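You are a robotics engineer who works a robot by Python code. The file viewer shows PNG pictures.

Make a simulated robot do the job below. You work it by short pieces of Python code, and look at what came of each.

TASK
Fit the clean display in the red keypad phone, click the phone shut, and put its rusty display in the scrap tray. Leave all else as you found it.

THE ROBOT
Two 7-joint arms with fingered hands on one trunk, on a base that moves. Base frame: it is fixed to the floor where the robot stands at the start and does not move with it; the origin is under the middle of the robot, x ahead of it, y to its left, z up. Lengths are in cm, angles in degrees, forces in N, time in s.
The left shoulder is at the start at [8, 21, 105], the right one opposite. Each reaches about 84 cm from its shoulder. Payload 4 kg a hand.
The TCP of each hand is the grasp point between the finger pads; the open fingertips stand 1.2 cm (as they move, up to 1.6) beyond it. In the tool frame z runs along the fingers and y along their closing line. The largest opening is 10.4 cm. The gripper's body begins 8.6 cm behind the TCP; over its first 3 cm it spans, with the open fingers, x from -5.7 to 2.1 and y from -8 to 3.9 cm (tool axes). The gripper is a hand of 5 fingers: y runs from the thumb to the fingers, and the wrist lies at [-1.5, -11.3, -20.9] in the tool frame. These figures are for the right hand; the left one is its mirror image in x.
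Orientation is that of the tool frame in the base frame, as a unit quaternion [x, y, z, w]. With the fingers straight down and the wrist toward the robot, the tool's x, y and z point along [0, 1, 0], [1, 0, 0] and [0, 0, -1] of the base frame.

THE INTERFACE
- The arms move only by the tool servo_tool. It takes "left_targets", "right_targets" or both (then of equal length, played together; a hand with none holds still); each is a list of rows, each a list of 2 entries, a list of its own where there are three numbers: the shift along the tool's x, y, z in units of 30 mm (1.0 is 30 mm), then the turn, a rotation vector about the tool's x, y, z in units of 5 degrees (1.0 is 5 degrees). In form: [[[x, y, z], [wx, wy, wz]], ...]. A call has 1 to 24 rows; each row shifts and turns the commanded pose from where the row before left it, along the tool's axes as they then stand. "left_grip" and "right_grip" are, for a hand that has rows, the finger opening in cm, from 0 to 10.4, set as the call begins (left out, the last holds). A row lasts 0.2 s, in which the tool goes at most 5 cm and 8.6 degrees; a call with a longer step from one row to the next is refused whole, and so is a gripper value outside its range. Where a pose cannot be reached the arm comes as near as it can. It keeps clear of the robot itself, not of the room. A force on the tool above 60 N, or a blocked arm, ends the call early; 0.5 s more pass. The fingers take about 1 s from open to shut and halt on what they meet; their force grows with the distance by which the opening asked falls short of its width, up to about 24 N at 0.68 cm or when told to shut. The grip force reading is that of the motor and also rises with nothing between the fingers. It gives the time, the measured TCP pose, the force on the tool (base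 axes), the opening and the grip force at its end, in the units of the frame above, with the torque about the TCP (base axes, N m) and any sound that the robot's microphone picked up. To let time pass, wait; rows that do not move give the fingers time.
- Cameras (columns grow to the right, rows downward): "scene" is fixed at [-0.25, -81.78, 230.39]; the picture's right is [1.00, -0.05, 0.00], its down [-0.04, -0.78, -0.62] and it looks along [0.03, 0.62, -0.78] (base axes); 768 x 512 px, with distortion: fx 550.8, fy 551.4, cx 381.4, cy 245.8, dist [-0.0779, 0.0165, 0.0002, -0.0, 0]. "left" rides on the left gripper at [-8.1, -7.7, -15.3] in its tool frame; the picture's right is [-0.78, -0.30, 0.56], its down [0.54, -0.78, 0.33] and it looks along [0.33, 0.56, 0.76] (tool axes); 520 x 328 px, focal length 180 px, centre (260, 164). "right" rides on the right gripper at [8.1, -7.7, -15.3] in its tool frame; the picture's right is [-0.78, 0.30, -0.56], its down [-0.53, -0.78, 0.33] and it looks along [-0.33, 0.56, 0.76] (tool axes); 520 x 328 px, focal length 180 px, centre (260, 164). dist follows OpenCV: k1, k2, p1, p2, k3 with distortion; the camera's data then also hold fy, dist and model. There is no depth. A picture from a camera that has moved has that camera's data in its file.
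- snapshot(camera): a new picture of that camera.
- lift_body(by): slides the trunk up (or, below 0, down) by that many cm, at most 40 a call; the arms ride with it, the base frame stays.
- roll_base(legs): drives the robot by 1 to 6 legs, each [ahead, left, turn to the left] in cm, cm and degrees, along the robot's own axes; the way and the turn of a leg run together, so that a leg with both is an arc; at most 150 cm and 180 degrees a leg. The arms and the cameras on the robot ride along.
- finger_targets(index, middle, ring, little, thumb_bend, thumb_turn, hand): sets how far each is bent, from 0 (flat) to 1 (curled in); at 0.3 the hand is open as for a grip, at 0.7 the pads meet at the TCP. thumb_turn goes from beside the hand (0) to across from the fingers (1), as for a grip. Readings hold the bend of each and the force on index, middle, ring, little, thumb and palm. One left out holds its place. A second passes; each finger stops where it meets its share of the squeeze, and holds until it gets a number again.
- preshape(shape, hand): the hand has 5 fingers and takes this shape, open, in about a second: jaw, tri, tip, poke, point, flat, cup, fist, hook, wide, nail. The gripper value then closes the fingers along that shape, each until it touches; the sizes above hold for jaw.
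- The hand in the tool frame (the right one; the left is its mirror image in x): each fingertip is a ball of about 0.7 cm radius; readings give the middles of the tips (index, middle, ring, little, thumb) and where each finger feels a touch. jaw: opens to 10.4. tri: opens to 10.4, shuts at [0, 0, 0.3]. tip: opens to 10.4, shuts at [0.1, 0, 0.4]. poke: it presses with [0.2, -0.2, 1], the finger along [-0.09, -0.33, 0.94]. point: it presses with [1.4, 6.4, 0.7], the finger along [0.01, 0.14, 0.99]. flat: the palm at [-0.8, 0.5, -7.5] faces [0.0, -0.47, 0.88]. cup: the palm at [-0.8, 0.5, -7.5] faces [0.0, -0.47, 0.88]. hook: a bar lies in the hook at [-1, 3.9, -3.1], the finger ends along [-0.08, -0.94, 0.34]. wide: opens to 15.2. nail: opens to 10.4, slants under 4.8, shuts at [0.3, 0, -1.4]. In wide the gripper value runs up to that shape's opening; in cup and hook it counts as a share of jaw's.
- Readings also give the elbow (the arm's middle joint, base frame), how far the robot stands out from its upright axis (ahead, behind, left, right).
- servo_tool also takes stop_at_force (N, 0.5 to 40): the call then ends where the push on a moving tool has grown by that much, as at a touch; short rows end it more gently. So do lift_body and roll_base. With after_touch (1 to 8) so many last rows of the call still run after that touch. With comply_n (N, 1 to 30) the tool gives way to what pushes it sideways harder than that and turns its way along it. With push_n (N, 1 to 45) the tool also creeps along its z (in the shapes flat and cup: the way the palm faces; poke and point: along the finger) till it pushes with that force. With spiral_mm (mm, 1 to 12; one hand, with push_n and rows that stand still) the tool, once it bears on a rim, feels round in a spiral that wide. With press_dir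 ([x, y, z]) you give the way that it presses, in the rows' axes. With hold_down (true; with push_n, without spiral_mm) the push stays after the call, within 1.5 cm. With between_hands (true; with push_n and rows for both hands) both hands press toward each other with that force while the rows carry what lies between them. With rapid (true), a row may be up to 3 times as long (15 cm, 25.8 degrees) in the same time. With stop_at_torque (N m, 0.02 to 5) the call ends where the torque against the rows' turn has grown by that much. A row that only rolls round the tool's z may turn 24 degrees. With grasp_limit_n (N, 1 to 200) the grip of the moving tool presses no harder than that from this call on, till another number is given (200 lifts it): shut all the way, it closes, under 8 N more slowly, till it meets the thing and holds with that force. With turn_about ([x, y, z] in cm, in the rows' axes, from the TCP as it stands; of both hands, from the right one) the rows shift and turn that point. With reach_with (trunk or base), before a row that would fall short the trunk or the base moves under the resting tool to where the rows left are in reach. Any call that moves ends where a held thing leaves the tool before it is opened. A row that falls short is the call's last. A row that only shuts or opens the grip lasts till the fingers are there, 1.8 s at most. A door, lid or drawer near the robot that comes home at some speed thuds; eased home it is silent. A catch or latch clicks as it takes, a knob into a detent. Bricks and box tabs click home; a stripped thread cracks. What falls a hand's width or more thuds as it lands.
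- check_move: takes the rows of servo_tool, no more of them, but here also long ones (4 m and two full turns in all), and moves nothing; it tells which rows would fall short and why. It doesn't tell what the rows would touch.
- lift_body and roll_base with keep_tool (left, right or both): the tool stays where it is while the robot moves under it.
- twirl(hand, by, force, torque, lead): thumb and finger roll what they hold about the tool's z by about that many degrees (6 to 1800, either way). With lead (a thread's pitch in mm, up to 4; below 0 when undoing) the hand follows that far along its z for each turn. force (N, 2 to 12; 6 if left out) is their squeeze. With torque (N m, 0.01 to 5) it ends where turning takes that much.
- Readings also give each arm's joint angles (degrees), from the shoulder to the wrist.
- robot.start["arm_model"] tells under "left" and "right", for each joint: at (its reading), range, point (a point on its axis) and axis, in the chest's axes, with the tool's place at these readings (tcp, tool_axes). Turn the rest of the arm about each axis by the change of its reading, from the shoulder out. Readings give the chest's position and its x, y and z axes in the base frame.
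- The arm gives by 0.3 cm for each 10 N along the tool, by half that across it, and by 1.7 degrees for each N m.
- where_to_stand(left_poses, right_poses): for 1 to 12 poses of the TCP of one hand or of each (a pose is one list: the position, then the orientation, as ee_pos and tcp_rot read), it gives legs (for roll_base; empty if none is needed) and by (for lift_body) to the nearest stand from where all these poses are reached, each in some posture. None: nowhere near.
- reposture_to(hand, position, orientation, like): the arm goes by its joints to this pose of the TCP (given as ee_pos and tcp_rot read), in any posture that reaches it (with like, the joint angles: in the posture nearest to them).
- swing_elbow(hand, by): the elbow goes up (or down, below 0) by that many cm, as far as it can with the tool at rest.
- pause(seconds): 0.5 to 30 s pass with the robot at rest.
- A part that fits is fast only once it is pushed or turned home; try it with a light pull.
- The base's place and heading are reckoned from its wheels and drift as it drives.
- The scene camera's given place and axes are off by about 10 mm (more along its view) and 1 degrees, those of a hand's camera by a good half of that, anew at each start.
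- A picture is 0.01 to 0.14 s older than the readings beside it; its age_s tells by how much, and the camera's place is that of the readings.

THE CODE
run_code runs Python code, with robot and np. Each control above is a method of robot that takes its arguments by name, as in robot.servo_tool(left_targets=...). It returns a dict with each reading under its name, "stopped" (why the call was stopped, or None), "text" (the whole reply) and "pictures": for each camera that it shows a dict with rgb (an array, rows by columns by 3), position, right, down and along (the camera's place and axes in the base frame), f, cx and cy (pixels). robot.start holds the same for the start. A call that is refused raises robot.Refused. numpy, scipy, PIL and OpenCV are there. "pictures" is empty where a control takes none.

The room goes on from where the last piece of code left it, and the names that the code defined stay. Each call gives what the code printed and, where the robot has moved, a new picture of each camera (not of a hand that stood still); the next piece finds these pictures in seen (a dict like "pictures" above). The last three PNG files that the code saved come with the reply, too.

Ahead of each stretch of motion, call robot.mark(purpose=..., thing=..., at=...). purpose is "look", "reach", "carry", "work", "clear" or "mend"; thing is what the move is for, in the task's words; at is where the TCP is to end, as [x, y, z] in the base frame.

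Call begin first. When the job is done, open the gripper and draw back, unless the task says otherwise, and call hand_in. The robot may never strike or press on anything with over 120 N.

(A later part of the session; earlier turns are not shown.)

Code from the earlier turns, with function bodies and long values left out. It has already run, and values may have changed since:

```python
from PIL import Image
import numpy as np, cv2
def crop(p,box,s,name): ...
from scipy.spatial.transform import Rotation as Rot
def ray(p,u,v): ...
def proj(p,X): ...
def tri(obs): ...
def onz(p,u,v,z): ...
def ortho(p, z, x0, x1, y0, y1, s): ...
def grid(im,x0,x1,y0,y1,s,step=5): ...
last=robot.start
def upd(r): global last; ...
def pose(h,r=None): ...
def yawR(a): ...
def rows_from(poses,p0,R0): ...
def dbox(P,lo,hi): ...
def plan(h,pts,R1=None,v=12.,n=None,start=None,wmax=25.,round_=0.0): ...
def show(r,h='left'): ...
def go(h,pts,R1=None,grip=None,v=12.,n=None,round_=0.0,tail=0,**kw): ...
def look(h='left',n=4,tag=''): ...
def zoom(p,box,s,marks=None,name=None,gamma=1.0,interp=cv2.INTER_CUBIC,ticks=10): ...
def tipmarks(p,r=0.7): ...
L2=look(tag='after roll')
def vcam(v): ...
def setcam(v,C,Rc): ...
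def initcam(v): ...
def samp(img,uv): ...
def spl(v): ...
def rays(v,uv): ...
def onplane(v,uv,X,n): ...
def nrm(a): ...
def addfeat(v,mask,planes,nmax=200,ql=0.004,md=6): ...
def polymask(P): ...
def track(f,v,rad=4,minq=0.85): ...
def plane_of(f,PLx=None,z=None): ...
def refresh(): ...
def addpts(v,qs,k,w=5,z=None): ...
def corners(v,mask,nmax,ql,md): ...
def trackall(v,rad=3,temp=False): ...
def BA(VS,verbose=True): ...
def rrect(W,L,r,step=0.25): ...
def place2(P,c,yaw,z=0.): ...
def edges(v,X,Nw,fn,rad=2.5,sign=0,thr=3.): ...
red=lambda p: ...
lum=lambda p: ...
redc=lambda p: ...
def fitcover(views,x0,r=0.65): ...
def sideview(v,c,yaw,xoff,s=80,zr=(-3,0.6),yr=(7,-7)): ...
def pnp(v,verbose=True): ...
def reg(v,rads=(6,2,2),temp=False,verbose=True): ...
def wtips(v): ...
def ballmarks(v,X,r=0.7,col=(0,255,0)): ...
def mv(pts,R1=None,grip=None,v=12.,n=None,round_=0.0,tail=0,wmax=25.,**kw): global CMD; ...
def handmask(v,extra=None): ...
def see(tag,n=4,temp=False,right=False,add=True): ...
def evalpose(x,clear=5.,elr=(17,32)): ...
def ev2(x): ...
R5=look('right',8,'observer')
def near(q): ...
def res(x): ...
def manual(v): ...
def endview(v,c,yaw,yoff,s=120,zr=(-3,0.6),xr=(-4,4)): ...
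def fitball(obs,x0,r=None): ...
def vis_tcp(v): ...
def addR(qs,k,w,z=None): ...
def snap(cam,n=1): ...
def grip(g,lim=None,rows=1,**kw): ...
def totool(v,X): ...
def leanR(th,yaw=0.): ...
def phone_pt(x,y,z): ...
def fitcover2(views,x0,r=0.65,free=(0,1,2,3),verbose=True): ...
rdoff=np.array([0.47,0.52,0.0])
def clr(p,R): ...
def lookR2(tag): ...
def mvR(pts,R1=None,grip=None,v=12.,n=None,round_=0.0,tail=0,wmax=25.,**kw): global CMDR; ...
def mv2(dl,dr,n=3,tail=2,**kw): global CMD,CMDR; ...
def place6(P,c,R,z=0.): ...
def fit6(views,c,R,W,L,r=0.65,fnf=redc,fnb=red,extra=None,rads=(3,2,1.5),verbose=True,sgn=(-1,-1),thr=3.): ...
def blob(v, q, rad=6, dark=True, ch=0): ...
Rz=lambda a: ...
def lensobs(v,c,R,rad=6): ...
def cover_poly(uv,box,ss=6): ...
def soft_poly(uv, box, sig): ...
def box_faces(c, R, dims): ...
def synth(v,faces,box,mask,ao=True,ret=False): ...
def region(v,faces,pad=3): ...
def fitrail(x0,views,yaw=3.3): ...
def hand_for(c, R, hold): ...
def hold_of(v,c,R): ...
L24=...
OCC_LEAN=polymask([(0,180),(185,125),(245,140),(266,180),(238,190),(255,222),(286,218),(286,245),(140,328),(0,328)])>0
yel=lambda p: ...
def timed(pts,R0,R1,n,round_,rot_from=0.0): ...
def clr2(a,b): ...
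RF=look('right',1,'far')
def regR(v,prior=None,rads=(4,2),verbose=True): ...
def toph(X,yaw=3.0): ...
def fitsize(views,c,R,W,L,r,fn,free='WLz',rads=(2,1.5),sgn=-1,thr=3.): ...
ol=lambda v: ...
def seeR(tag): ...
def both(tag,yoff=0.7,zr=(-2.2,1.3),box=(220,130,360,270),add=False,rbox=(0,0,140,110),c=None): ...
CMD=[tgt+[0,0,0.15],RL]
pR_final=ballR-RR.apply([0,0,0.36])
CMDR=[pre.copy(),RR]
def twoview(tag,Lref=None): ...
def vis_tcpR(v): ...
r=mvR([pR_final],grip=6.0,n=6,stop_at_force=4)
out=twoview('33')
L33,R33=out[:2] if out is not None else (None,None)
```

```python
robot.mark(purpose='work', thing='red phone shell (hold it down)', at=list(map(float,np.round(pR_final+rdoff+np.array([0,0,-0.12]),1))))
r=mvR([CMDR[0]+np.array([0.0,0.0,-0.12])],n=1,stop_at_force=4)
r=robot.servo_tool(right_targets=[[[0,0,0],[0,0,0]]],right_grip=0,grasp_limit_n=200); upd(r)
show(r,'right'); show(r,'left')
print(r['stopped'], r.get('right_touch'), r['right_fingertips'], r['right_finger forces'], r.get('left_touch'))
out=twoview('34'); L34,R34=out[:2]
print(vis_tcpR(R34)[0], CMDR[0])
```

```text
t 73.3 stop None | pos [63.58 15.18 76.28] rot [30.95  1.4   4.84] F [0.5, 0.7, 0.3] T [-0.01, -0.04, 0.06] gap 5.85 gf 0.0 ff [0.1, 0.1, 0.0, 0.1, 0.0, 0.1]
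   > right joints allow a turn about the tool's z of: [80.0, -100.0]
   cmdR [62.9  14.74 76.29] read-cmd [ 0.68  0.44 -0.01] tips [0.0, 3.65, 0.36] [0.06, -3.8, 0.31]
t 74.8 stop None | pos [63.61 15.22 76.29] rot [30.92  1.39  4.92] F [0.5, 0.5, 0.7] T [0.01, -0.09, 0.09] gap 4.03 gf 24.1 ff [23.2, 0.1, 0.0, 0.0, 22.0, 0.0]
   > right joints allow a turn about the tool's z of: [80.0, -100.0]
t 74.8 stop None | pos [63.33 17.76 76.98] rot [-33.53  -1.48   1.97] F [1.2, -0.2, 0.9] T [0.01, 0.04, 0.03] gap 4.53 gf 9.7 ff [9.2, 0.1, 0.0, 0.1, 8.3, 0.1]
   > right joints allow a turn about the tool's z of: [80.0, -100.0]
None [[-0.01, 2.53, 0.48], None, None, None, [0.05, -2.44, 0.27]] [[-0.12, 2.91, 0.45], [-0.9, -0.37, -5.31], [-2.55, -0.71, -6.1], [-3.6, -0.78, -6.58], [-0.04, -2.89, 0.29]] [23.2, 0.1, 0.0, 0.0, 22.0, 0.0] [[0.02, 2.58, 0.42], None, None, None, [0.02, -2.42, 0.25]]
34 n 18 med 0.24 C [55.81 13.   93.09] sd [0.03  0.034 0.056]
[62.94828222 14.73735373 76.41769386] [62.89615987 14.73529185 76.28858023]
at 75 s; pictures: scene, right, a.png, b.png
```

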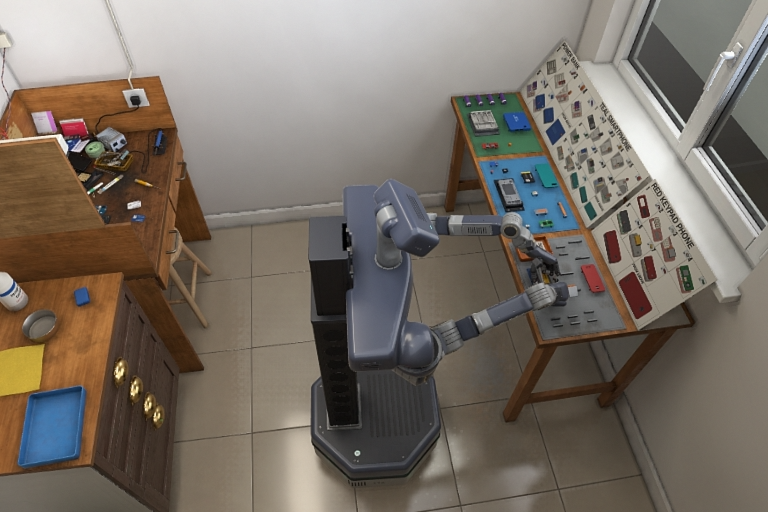

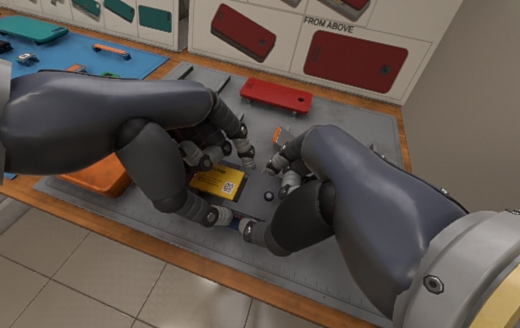

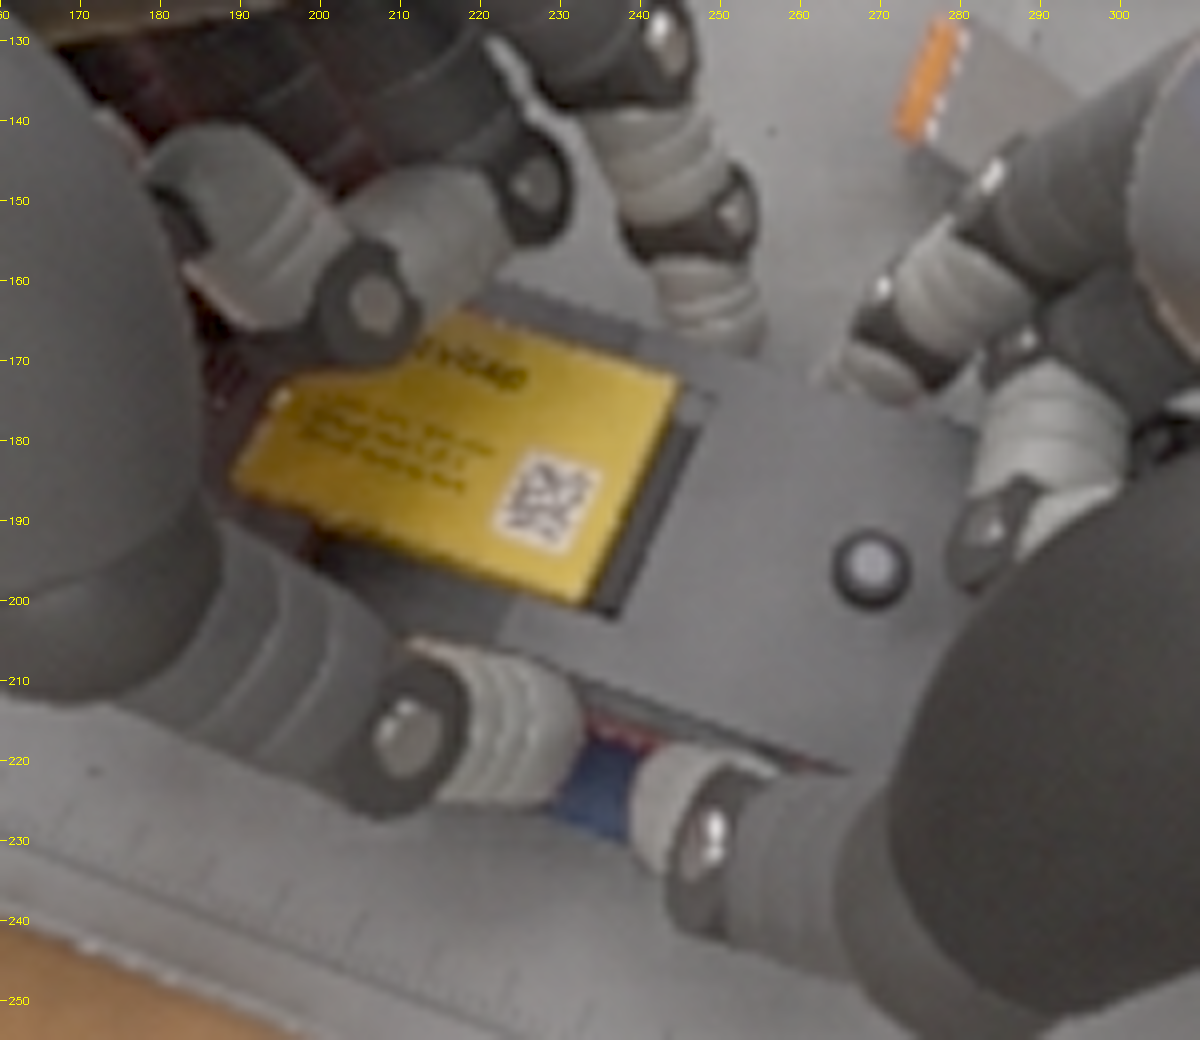

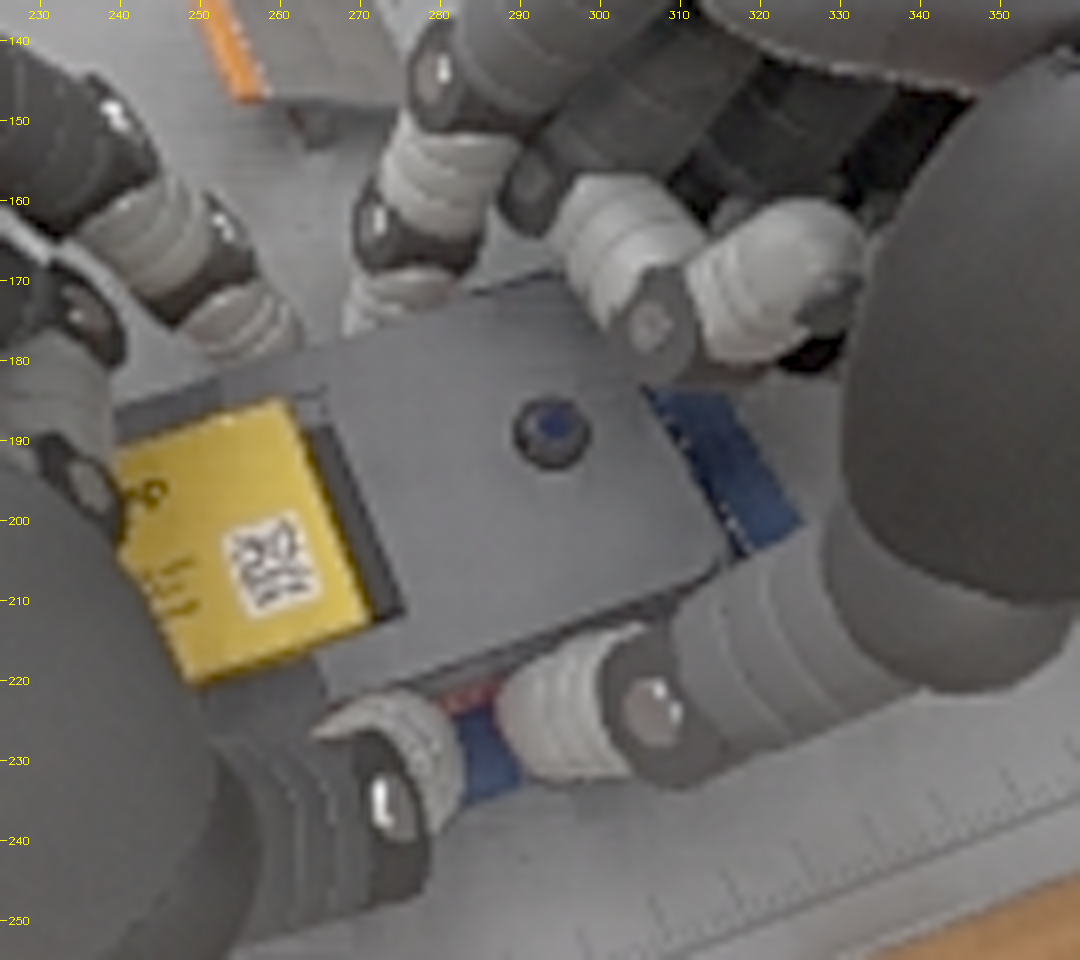

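```python
robot.mark(purpose='work', thing='inner frame of the red phone (unclip it)', at=list(map(float,np.round(CMD[0]+rdoff+np.array([0,0,1.1]),1))))
def rows2(dls,drs):
    rl=[[list(map(float,CMD[1].inv().apply(np.array(d,float))/3)),[0,0,0]] for d in dls]
    rr=[[list(map(float,CMDR[1].inv().apply(np.array(d,float))/3)),[0,0,0]] for d in drs]
    return rl,rr
r=robot.servo_tool(left_targets=[[[0,0,0],[0,0,0]]],left_grip=0,grasp_limit_n=200); upd(r)
show(r,'left'); print(r['left_fingertips'][0],r['left_fingertips'][4])
dls=[[0,0,0.5],[0,0,0.65],[0,0,0],[0,0,0]]
drs=[[0,0,-0.35],[0,0,-0.25],[0,0,0],[0,0,0.45]]
rl,rr=rows2(dls,drs)
r=robot.servo_tool(left_targets=rl,right_targets=rr); upd(r)
CMD[0]=CMD[0]+np.sum(dls,0); CMDR[0]=CMDR[0]+np.sum(drs,0)
print(r['text'][:300])
show(r,'left'); show(r,'right')
print([ (k,r[k]) for k in r if 'sound' in k or 'hear' in k])
out=twoview('35'); L35,R35=out[:2]
```

```text
t 75.5 stop None | pos [63.32 17.71 77.02] rot [-33.63  -1.56   1.89] F [1.5, 0.6, 1.2] T [0.01, 0.0, -0.09] gap 4.08 gf 24.0 ff [23.0, 0.0, 0.1, 0.1, 21.6, 0.1]
   > left joints allow a turn about the tool's z of: [110.0, -150.0]
[0.19, 2.85, 0.42] [0.04, -2.91, 0.26]
time: 76.6
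left_ee_pos: [63.15, 17.72, 78.23]
left_tcp_rot: [0.665, 0.689, -0.197, 0.212]
left_wrist_force: [-6.2, 0.1, 4.5]
left_wrist_torque: [-0.02, 0.07, 0.01]
left_finger_gap: 3.28
left_grip_force: 23.7
left_shape: tip
left_bend: [0.58, 1.0, 1.0, 1.0, 0.55, 1.0]
left_finger forces: [21.5, 0.1, 
t 76.6 stop None | pos [63.15 17.72 78.23] rot [-33.61  -1.23   1.97] F [-6.2, 0.1, 4.5] T [-0.02, 0.07, 0.01] gap 3.28 gf 23.7 ff [21.5, 0.1, 0.0, 0.1, 25.9, 0.1]
   > left joints allow a turn about the tool's z of: [120.0, -150.0]
   > right joints allow a turn about the tool's z of: [80.0, -90.0]
t 76.6 stop None | pos [63.48 15.1  75.9 ] rot [30.59  1.39  4.67] F [2.3, 0.4, 0.3] T [-0.13, -0.07, -0.13] gap 3.52 gf 24.4 ff [29.2, 8.1, 0.0, 0.0, 22.3, 0.0]
   > left joints allow a turn about the tool's z of: [120.0, -150.0]
   > right joints allow a turn about the tool's z of: [80.0, -90.0]
[]
35 n 19 med 0.25 C [55.68 13.04 92.62] sd [0.026 0.026 0.053]
at 77 s; pictures: scene, right, left, a.png, b.png
```

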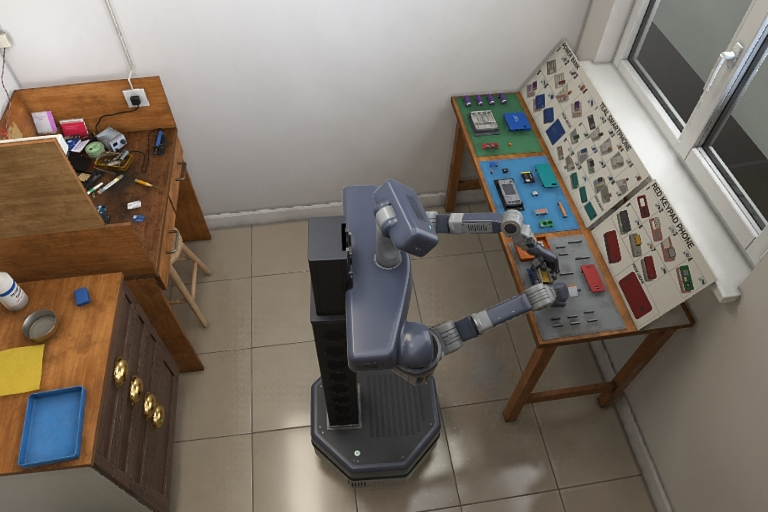

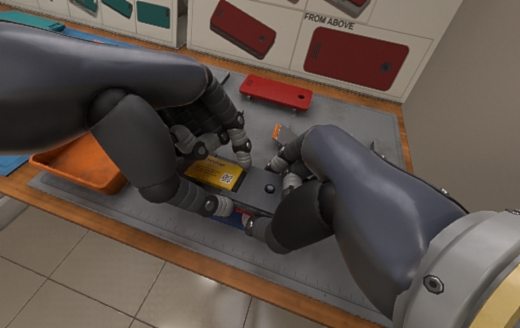

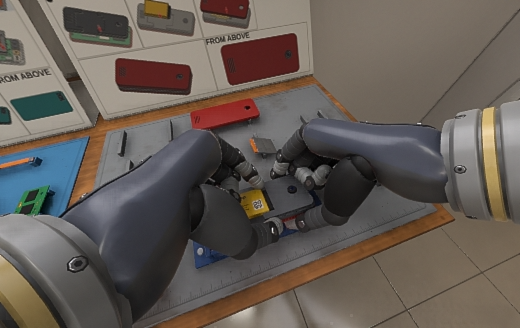

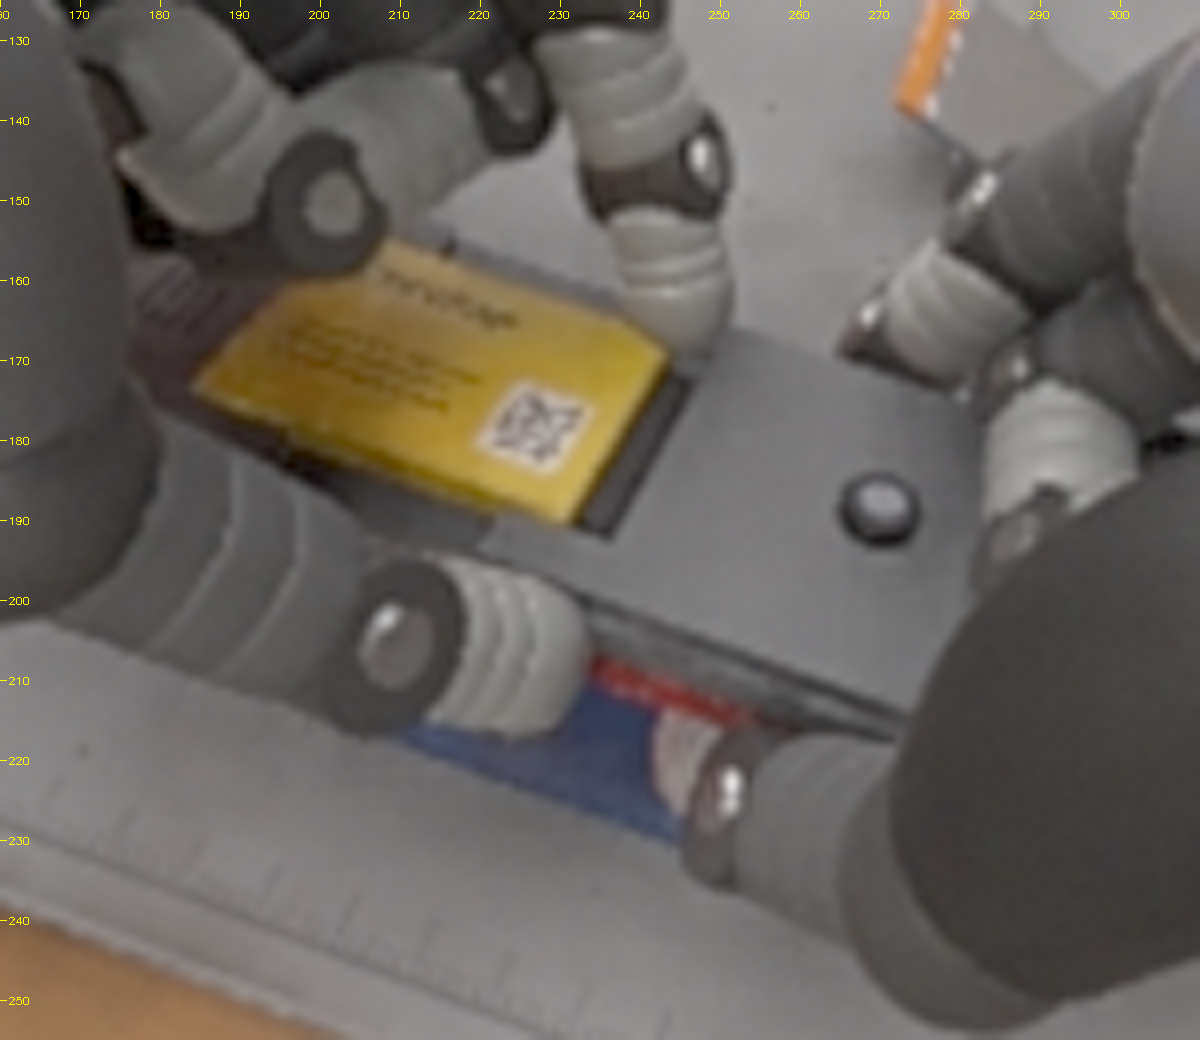

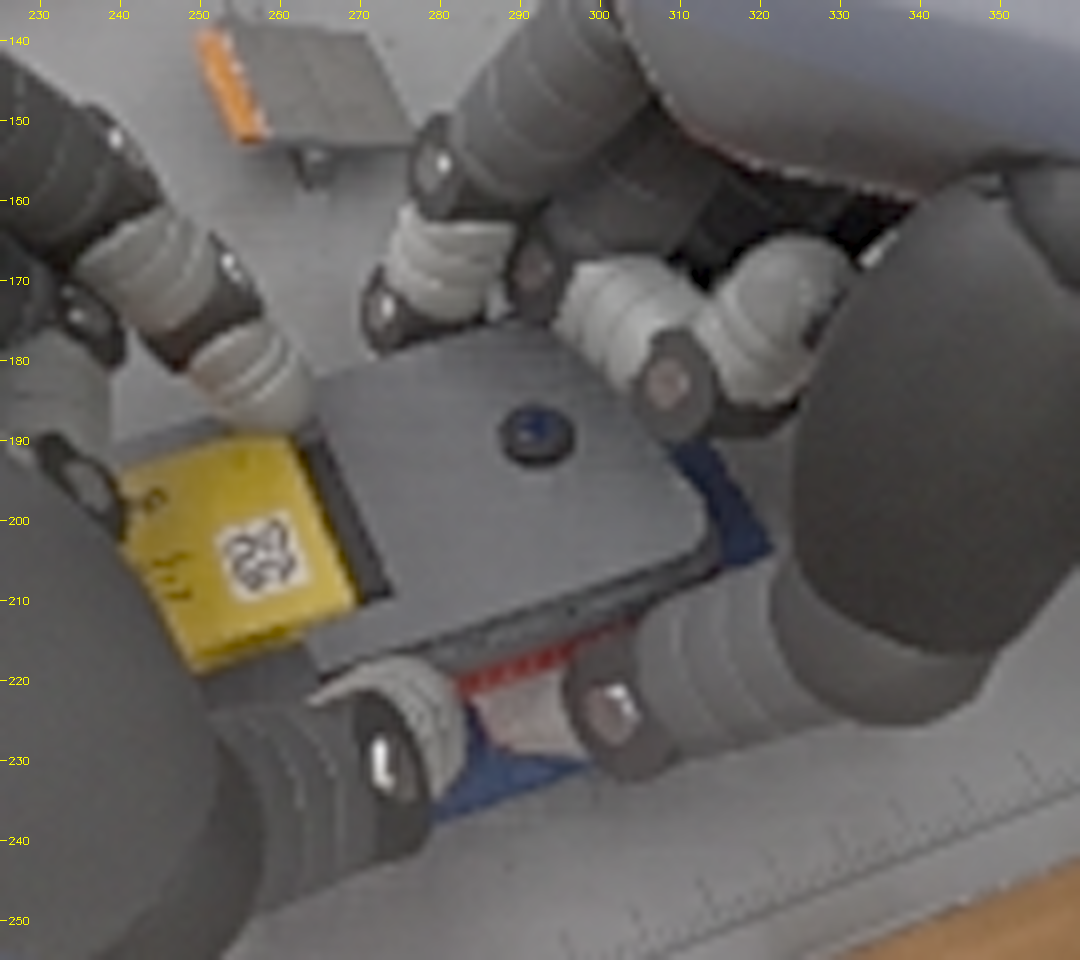

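```python
def ptsof(pairs):
    out={}
    for k,(a,b) in pairs.items(): out[k]=tri([a[0],b[0]],[a[1],b[1]]) if False else None
    return out
```

```text
(obs)
at 77 s; pictures: none, as the robot has not moved
```

```python
handmask(L35); L35['occ']=OCC_LEAN if 'occ' not in L35 else L35['occ']
C0_=L35['C'].copy(); reg(L35,(3,2,2)); print(L35['C']-C0_)
f=lambda x0,y0,px,py:(x0+px/8,y0+py/8)
def T2(Rv,a,Lv,b): return tri([(Rv,*f(160,125,*a)),(Lv,*f(225,135,*b))])
print('lens34',T2(R34,(871,570),L34,(553,433)),'lens35',T2(R35,(880,510),L35,(537,437)))
print('batt near -y corner 34',T2(R34,(586,606),L34,(372,619)),'35',T2(R35,(569,527),L35,(358,598)))
print('batt near +y corner 34',T2(R34,(231,482),L34,(193,683)),'35',T2(R35,(192,385),L35,(197,668)))
print('batt far -y corner 34',T2(R34,(680,378),L34,(282,398)),'35',T2(R35,(668,354),L35,(287,436)))
print('plateau notch corner near 34',T2(R34,(497,637),L34,(330,694)),'35',T2(R35,(478,545),L35,(322,672)))
for h in ['left','right']:
    Rr_=Rot.from_quat(last[h+'_tcp_rot']); p_=np.array(last[h+'_ee_pos'])
    print(h,[ (p_+Rr_.apply(t)).round(2) for t in [last[h+'_fingertips'][0],last[h+'_fingertips'][4]]])
    print('  touch',[ (p_+Rr_.apply(t)).round(2) for t in last[h+'_touch'] if t is not None])
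print(vis_tcp(L35)[0], vis_tcpR(R35)[0])
zoom(R35,(130,110,320,260),6,None,'a.png',0.55); zoom(L35,(180,135,360,285),6,None,'b.png',0.55)
```

```text
35 n 41 med 0.33 C [55.24 18.82 95.12] sd [0.011 0.013 0.019]
[-0.10379402  0.06684574  0.20420158]
lens34 (array([63.  , 13.74, 77.27]), [0.02, 0.02]) lens35 (array([63.13, 13.78, 77.95]), [0.0, 0.0])
batt near -y corner 34 (array([61.33, 16.66, 77.09]), [0.0, 0.0]) 35 (array([61.43, 16.78, 78.37]), [0.06, 0.06])
batt near +y corner 34 (array([59.53, 18.86, 81.75]), [0.0, 0.0]) 35 (array([59.6 , 18.85, 82.69]), [0.05, 0.05])
batt far -y corner 34 (array([64.51, 16.92, 77.21]), [0.03, 0.03]) 35 (array([64.25, 16.93, 77.57]), [0.01, 0.01])
plateau notch corner near 34 (array([60.57, 17.41, 77.16]), [0.0, 0.0]) 35 (array([60.67, 17.46, 78.65]), [0.02, 0.02])
left [array([65.41, 17.71, 78.02]), array([60.61, 17.24, 78.03])]
  touch [array([65.64, 17.61, 77.28]), array([60.98, 17.34, 77.97])]
right [array([65.73, 15.37, 75.62]), array([61.21, 15.07, 75.72])]
  touch [array([65.78, 15.27, 75.81]), array([65.72, 13.13, 77.39]), array([60.92, 13.98, 77.46])]
[62.67243823 17.10281782 78.25743003] [62.84980789 14.6651489  75.95154513]
at 77 s; pictures: a.png, b.png
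```

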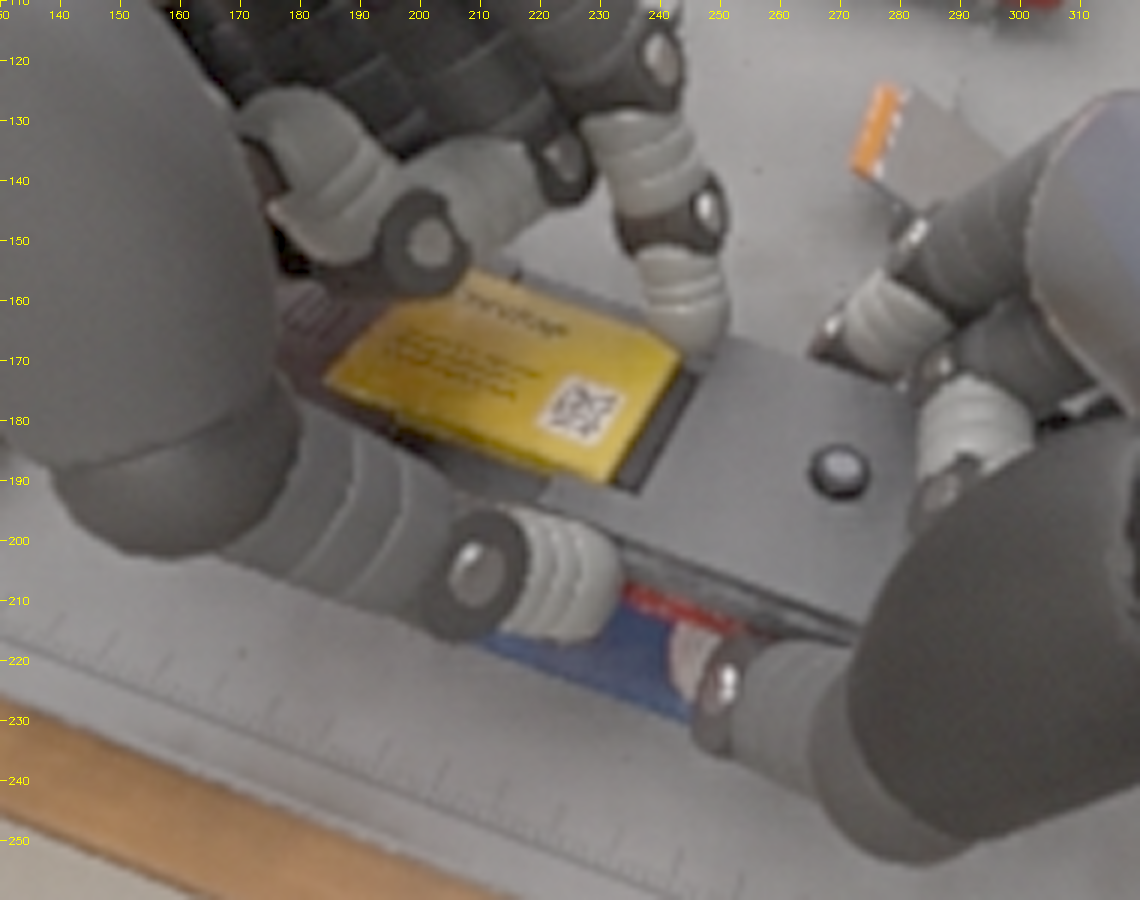

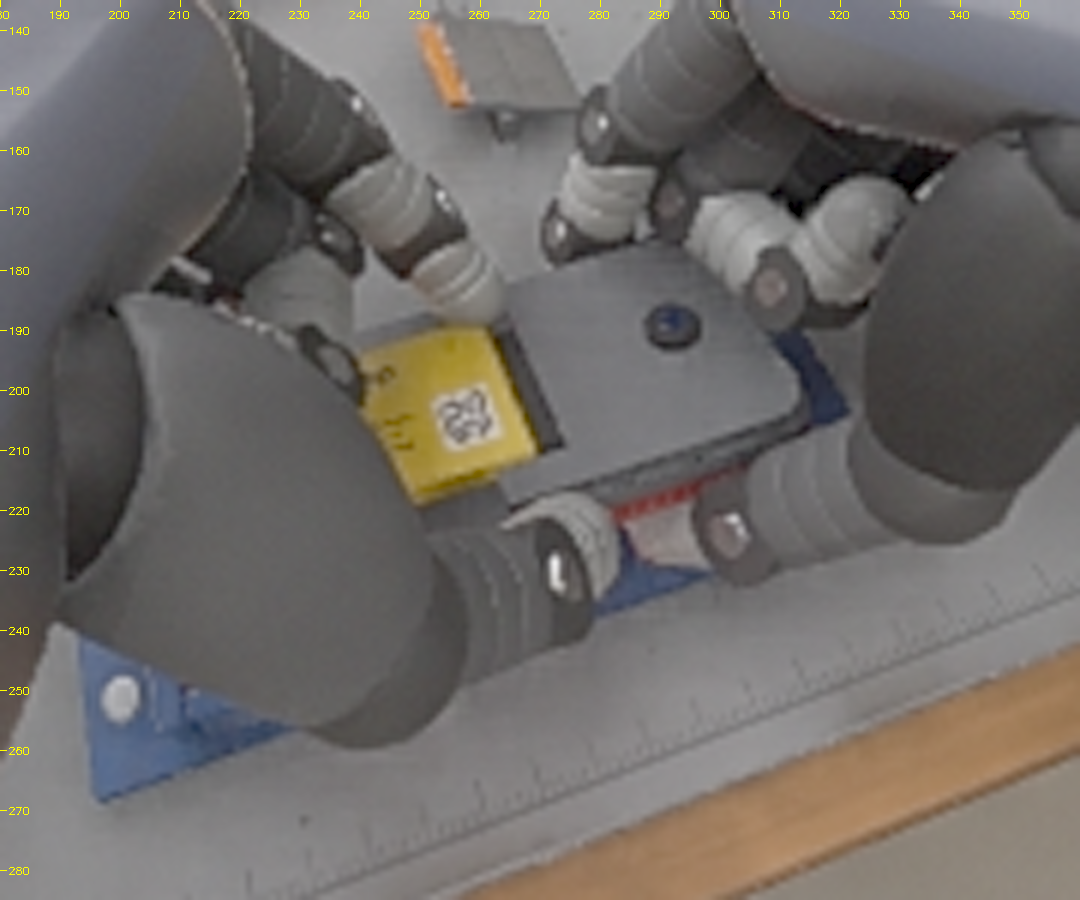

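```python
names=[k for k in globals() if (k[0] in 'LR' and isinstance(globals()[k],dict) and 'rgb' in globals()[k])]
print(names)
def sheetmos(ns,name):
    ims=[]
    for k in ns:
        im=globals()[k]['rgb'].copy(); cv2.putText(im,k,(5,20),0,0.7,(255,255,0),2); ims.append(im)
    while len(ims)%3: ims.append(np.zeros_like(ims[0]))
    Image.fromarray(np.vstack([np.hstack(ims[i:i+3]) for i in range(0,len(ims),3)])).save(name)
sheetmos(['L1','L2','L3','L4','R2','R3','R4','R5','L13','L24','L25','RF'],'a.png')
```

```text
['R_', 'L_', 'R', 'L0', 'L1', 'L2', 'R2', 'L3', 'R3', 'R0_', 'L4', 'R4', 'R5', 'L5', 'L6', 'R6', 'R6b', 'L7', 'R7', 'L8', 'R8', 'L9', 'R9', 'L10', 'R10', 'L11', 'R11', 'L12', 'R12', 'L13', 'R13', 'L14', 'R14', 'L15', 'R15', 'L16', 'R16', 'L17', 'R17', 'L18', 'R18', 'L19', 'R19', 'L20', 'R20', 'L', 'L21', 'R21', 'L22', 'R22', 'L23', 'R23', 'L24', 'R24', 'L25', 'L26', 'RF', 'ROBS', 'L27', 'R27', 'L28', 'L29', 'R29', 'L30', 'R30', 'L31', 'R31', 'L32', 'R32', 'L33', 'R33', 'L34', 'R34', 'L35', 'R35']
at 77 s; pictures: a.png
```

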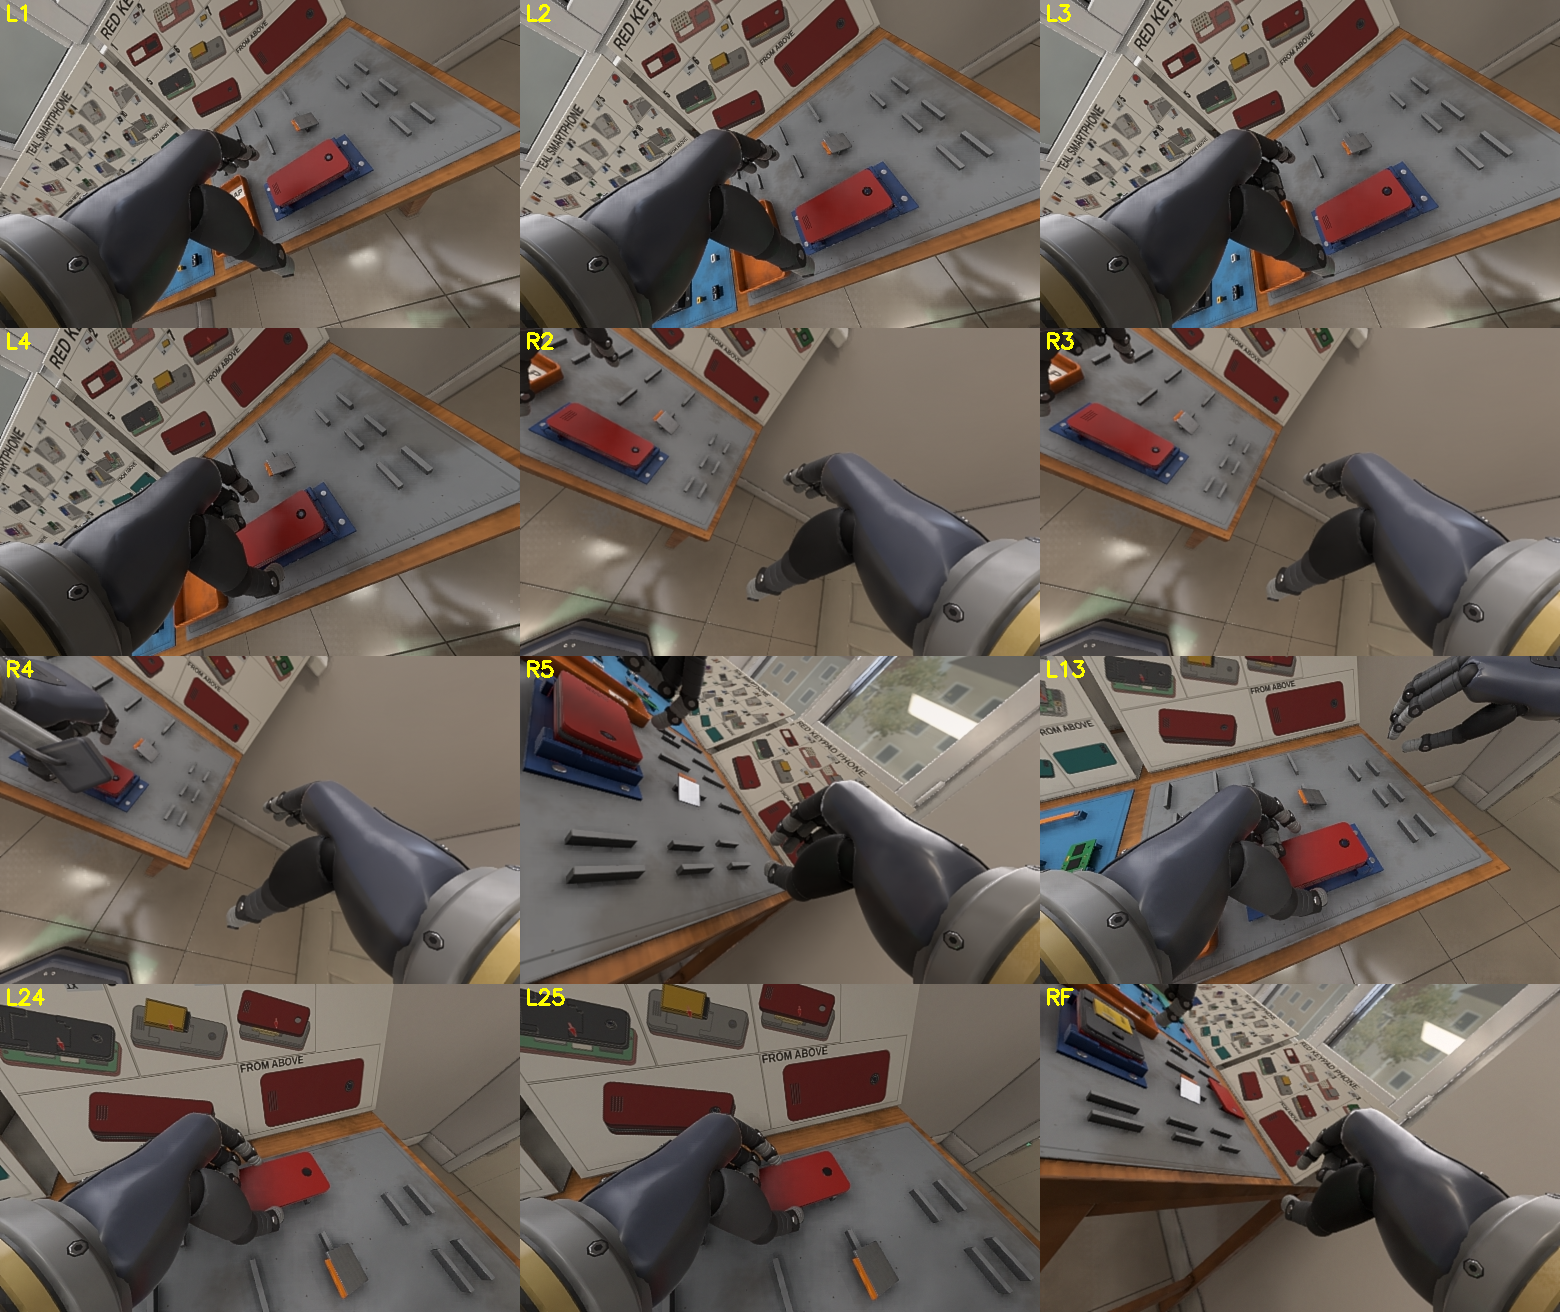

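```python
zoom(L24,(0,0,330,100),5,None,'a.png',0.6,ticks=0)
zoom(L2,(90,0,340,140),6,None,'b.png',0.7,ticks=0)
a=zoom(R5,(0,0,140,150),6,None,None,0.55,ticks=0); b=zoom(RF,(0,0,120,150),6,None,None,0.55,ticks=0)
Image.fromarray(np.hstack([a,b])).save('c.png')
```

```text
at 77 s; pictures: a.png, b.png, c.png
```

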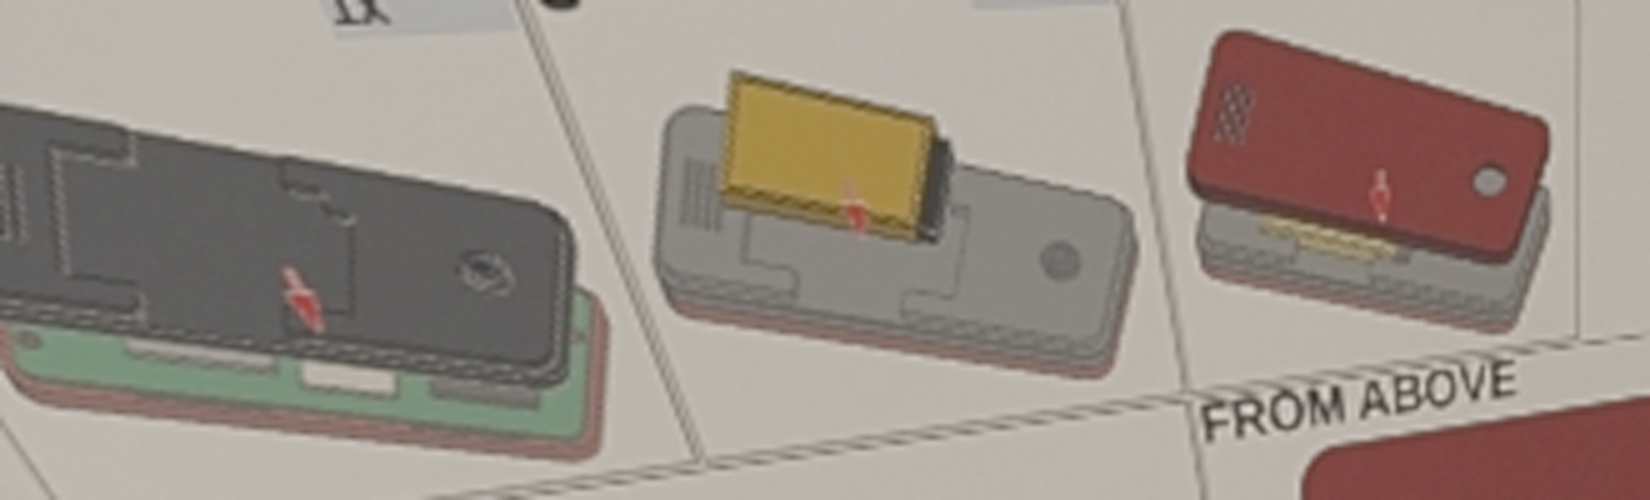

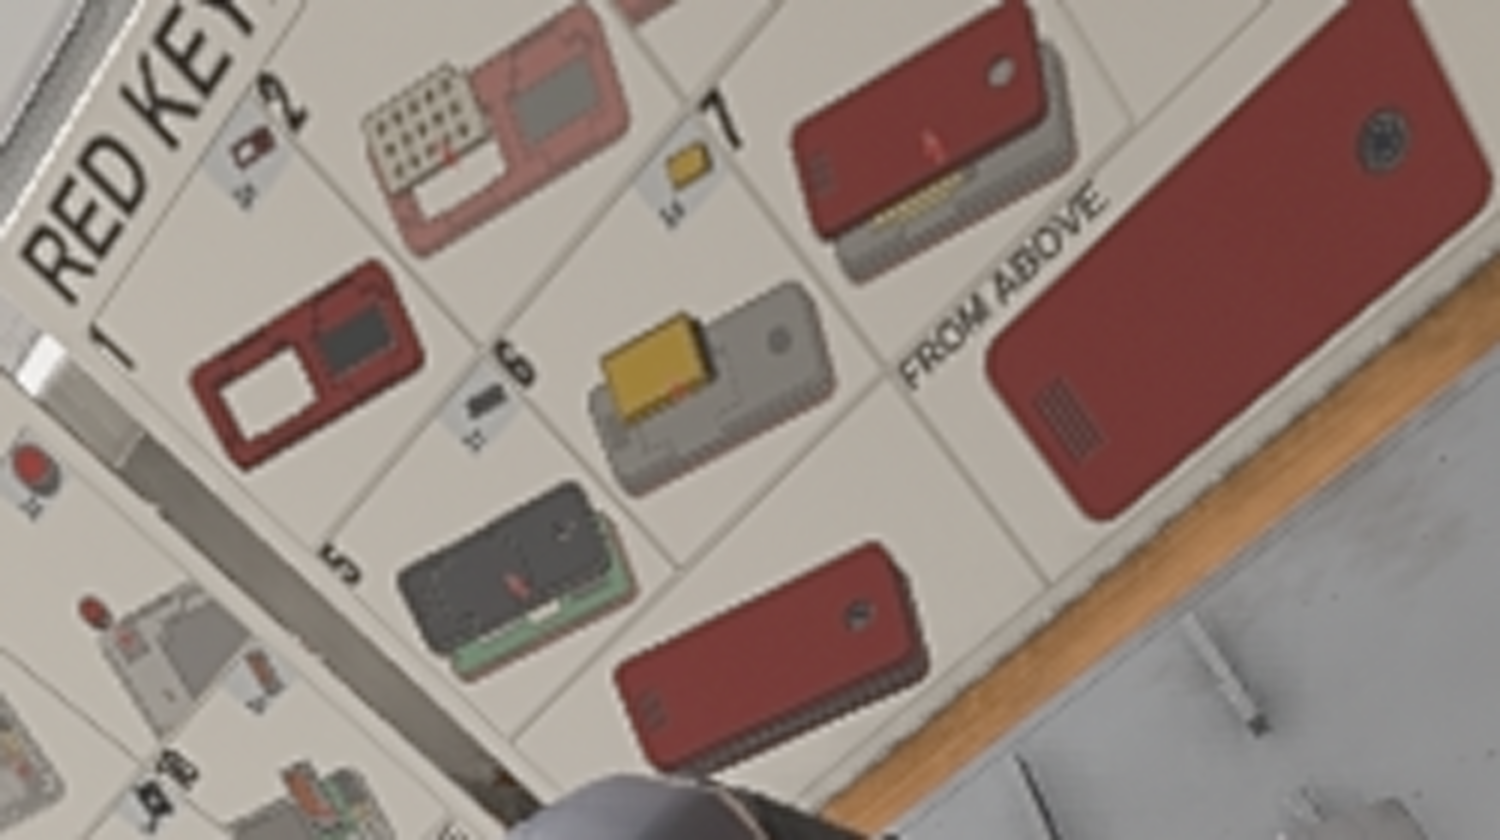

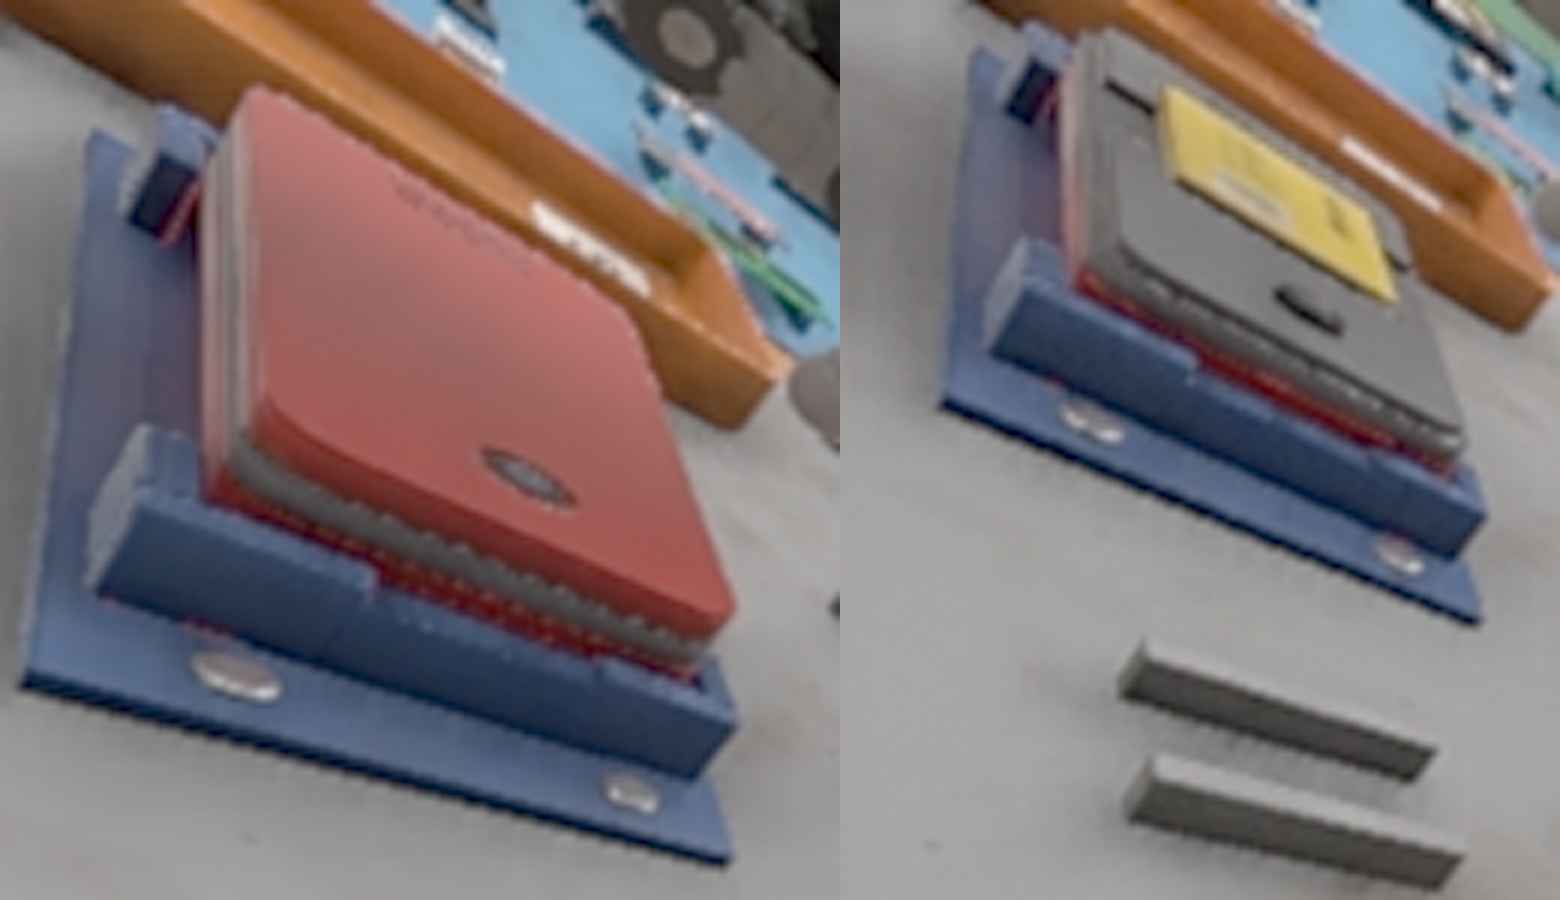

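```python
robot.mark(purpose='mend', thing='red phone (let it back into its holder)', at=list(map(float,np.round(CMD[0]+rdoff+np.array([0,0,-1.15]),1))))
dls=[[0.1,0,0],[0.05,0,-0.3],[0,0,-0.45],[-0.1,0,-0.3],[-0.05,0,-0.1]]
drs=[[0,0,0],[0,0,0],[0,0,0],[0,0,0],[0,0,0]]
rl,rr=rows2(dls,drs)
r=robot.servo_tool(left_targets=rl,right_targets=rr,left_grip=5.0,right_grip=6.0); upd(r)
CMD[0]=CMD[0]+np.sum(dls,0); CMDR[0]=CMDR[0]+np.sum(drs,0)
show(r,'left'); show(r,'right')
print([l for l in r['text'].split('\n') if 'sound' in l or 'touch' in l])
out=twoview('36'); L36,R36=out[:2]
```

```text
t 79.8 stop None | pos [63.28 17.55 77.02] rot [-33.63  -1.56   2.22] F [0.7, -1.0, 0.7] T [0.04, 0.01, -0.01] gap 5.04 gf 0.1 ff [0.3, 0.0, 0.1, 0.1, 0.0, 0.0]
   > left joints allow a turn about the tool's z of: [110.0, -150.0]
   > right joints allow a turn about the tool's z of: [80.0, -90.0]
t 79.8 stop None | pos [63.51 15.12 76.14] rot [30.95  1.4   4.68] F [-0.5, 0.1, 1.1] T [-0.01, -0.03, -0.02] gap 6.09 gf 0.1 ff [0.0, 0.1, 0.0, 0.0, 0.1, 0.0]
   > left joints allow a turn about the tool's z of: [110.0, -150.0]
   > right joints allow a turn about the tool's z of: [80.0, -90.0]
[]
36 n 18 med 0.23 C [55.8  13.01 92.86] sd [0.028 0.028 0.055]
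at 80 s; pictures: scene, right, left, a.png, b.png
```

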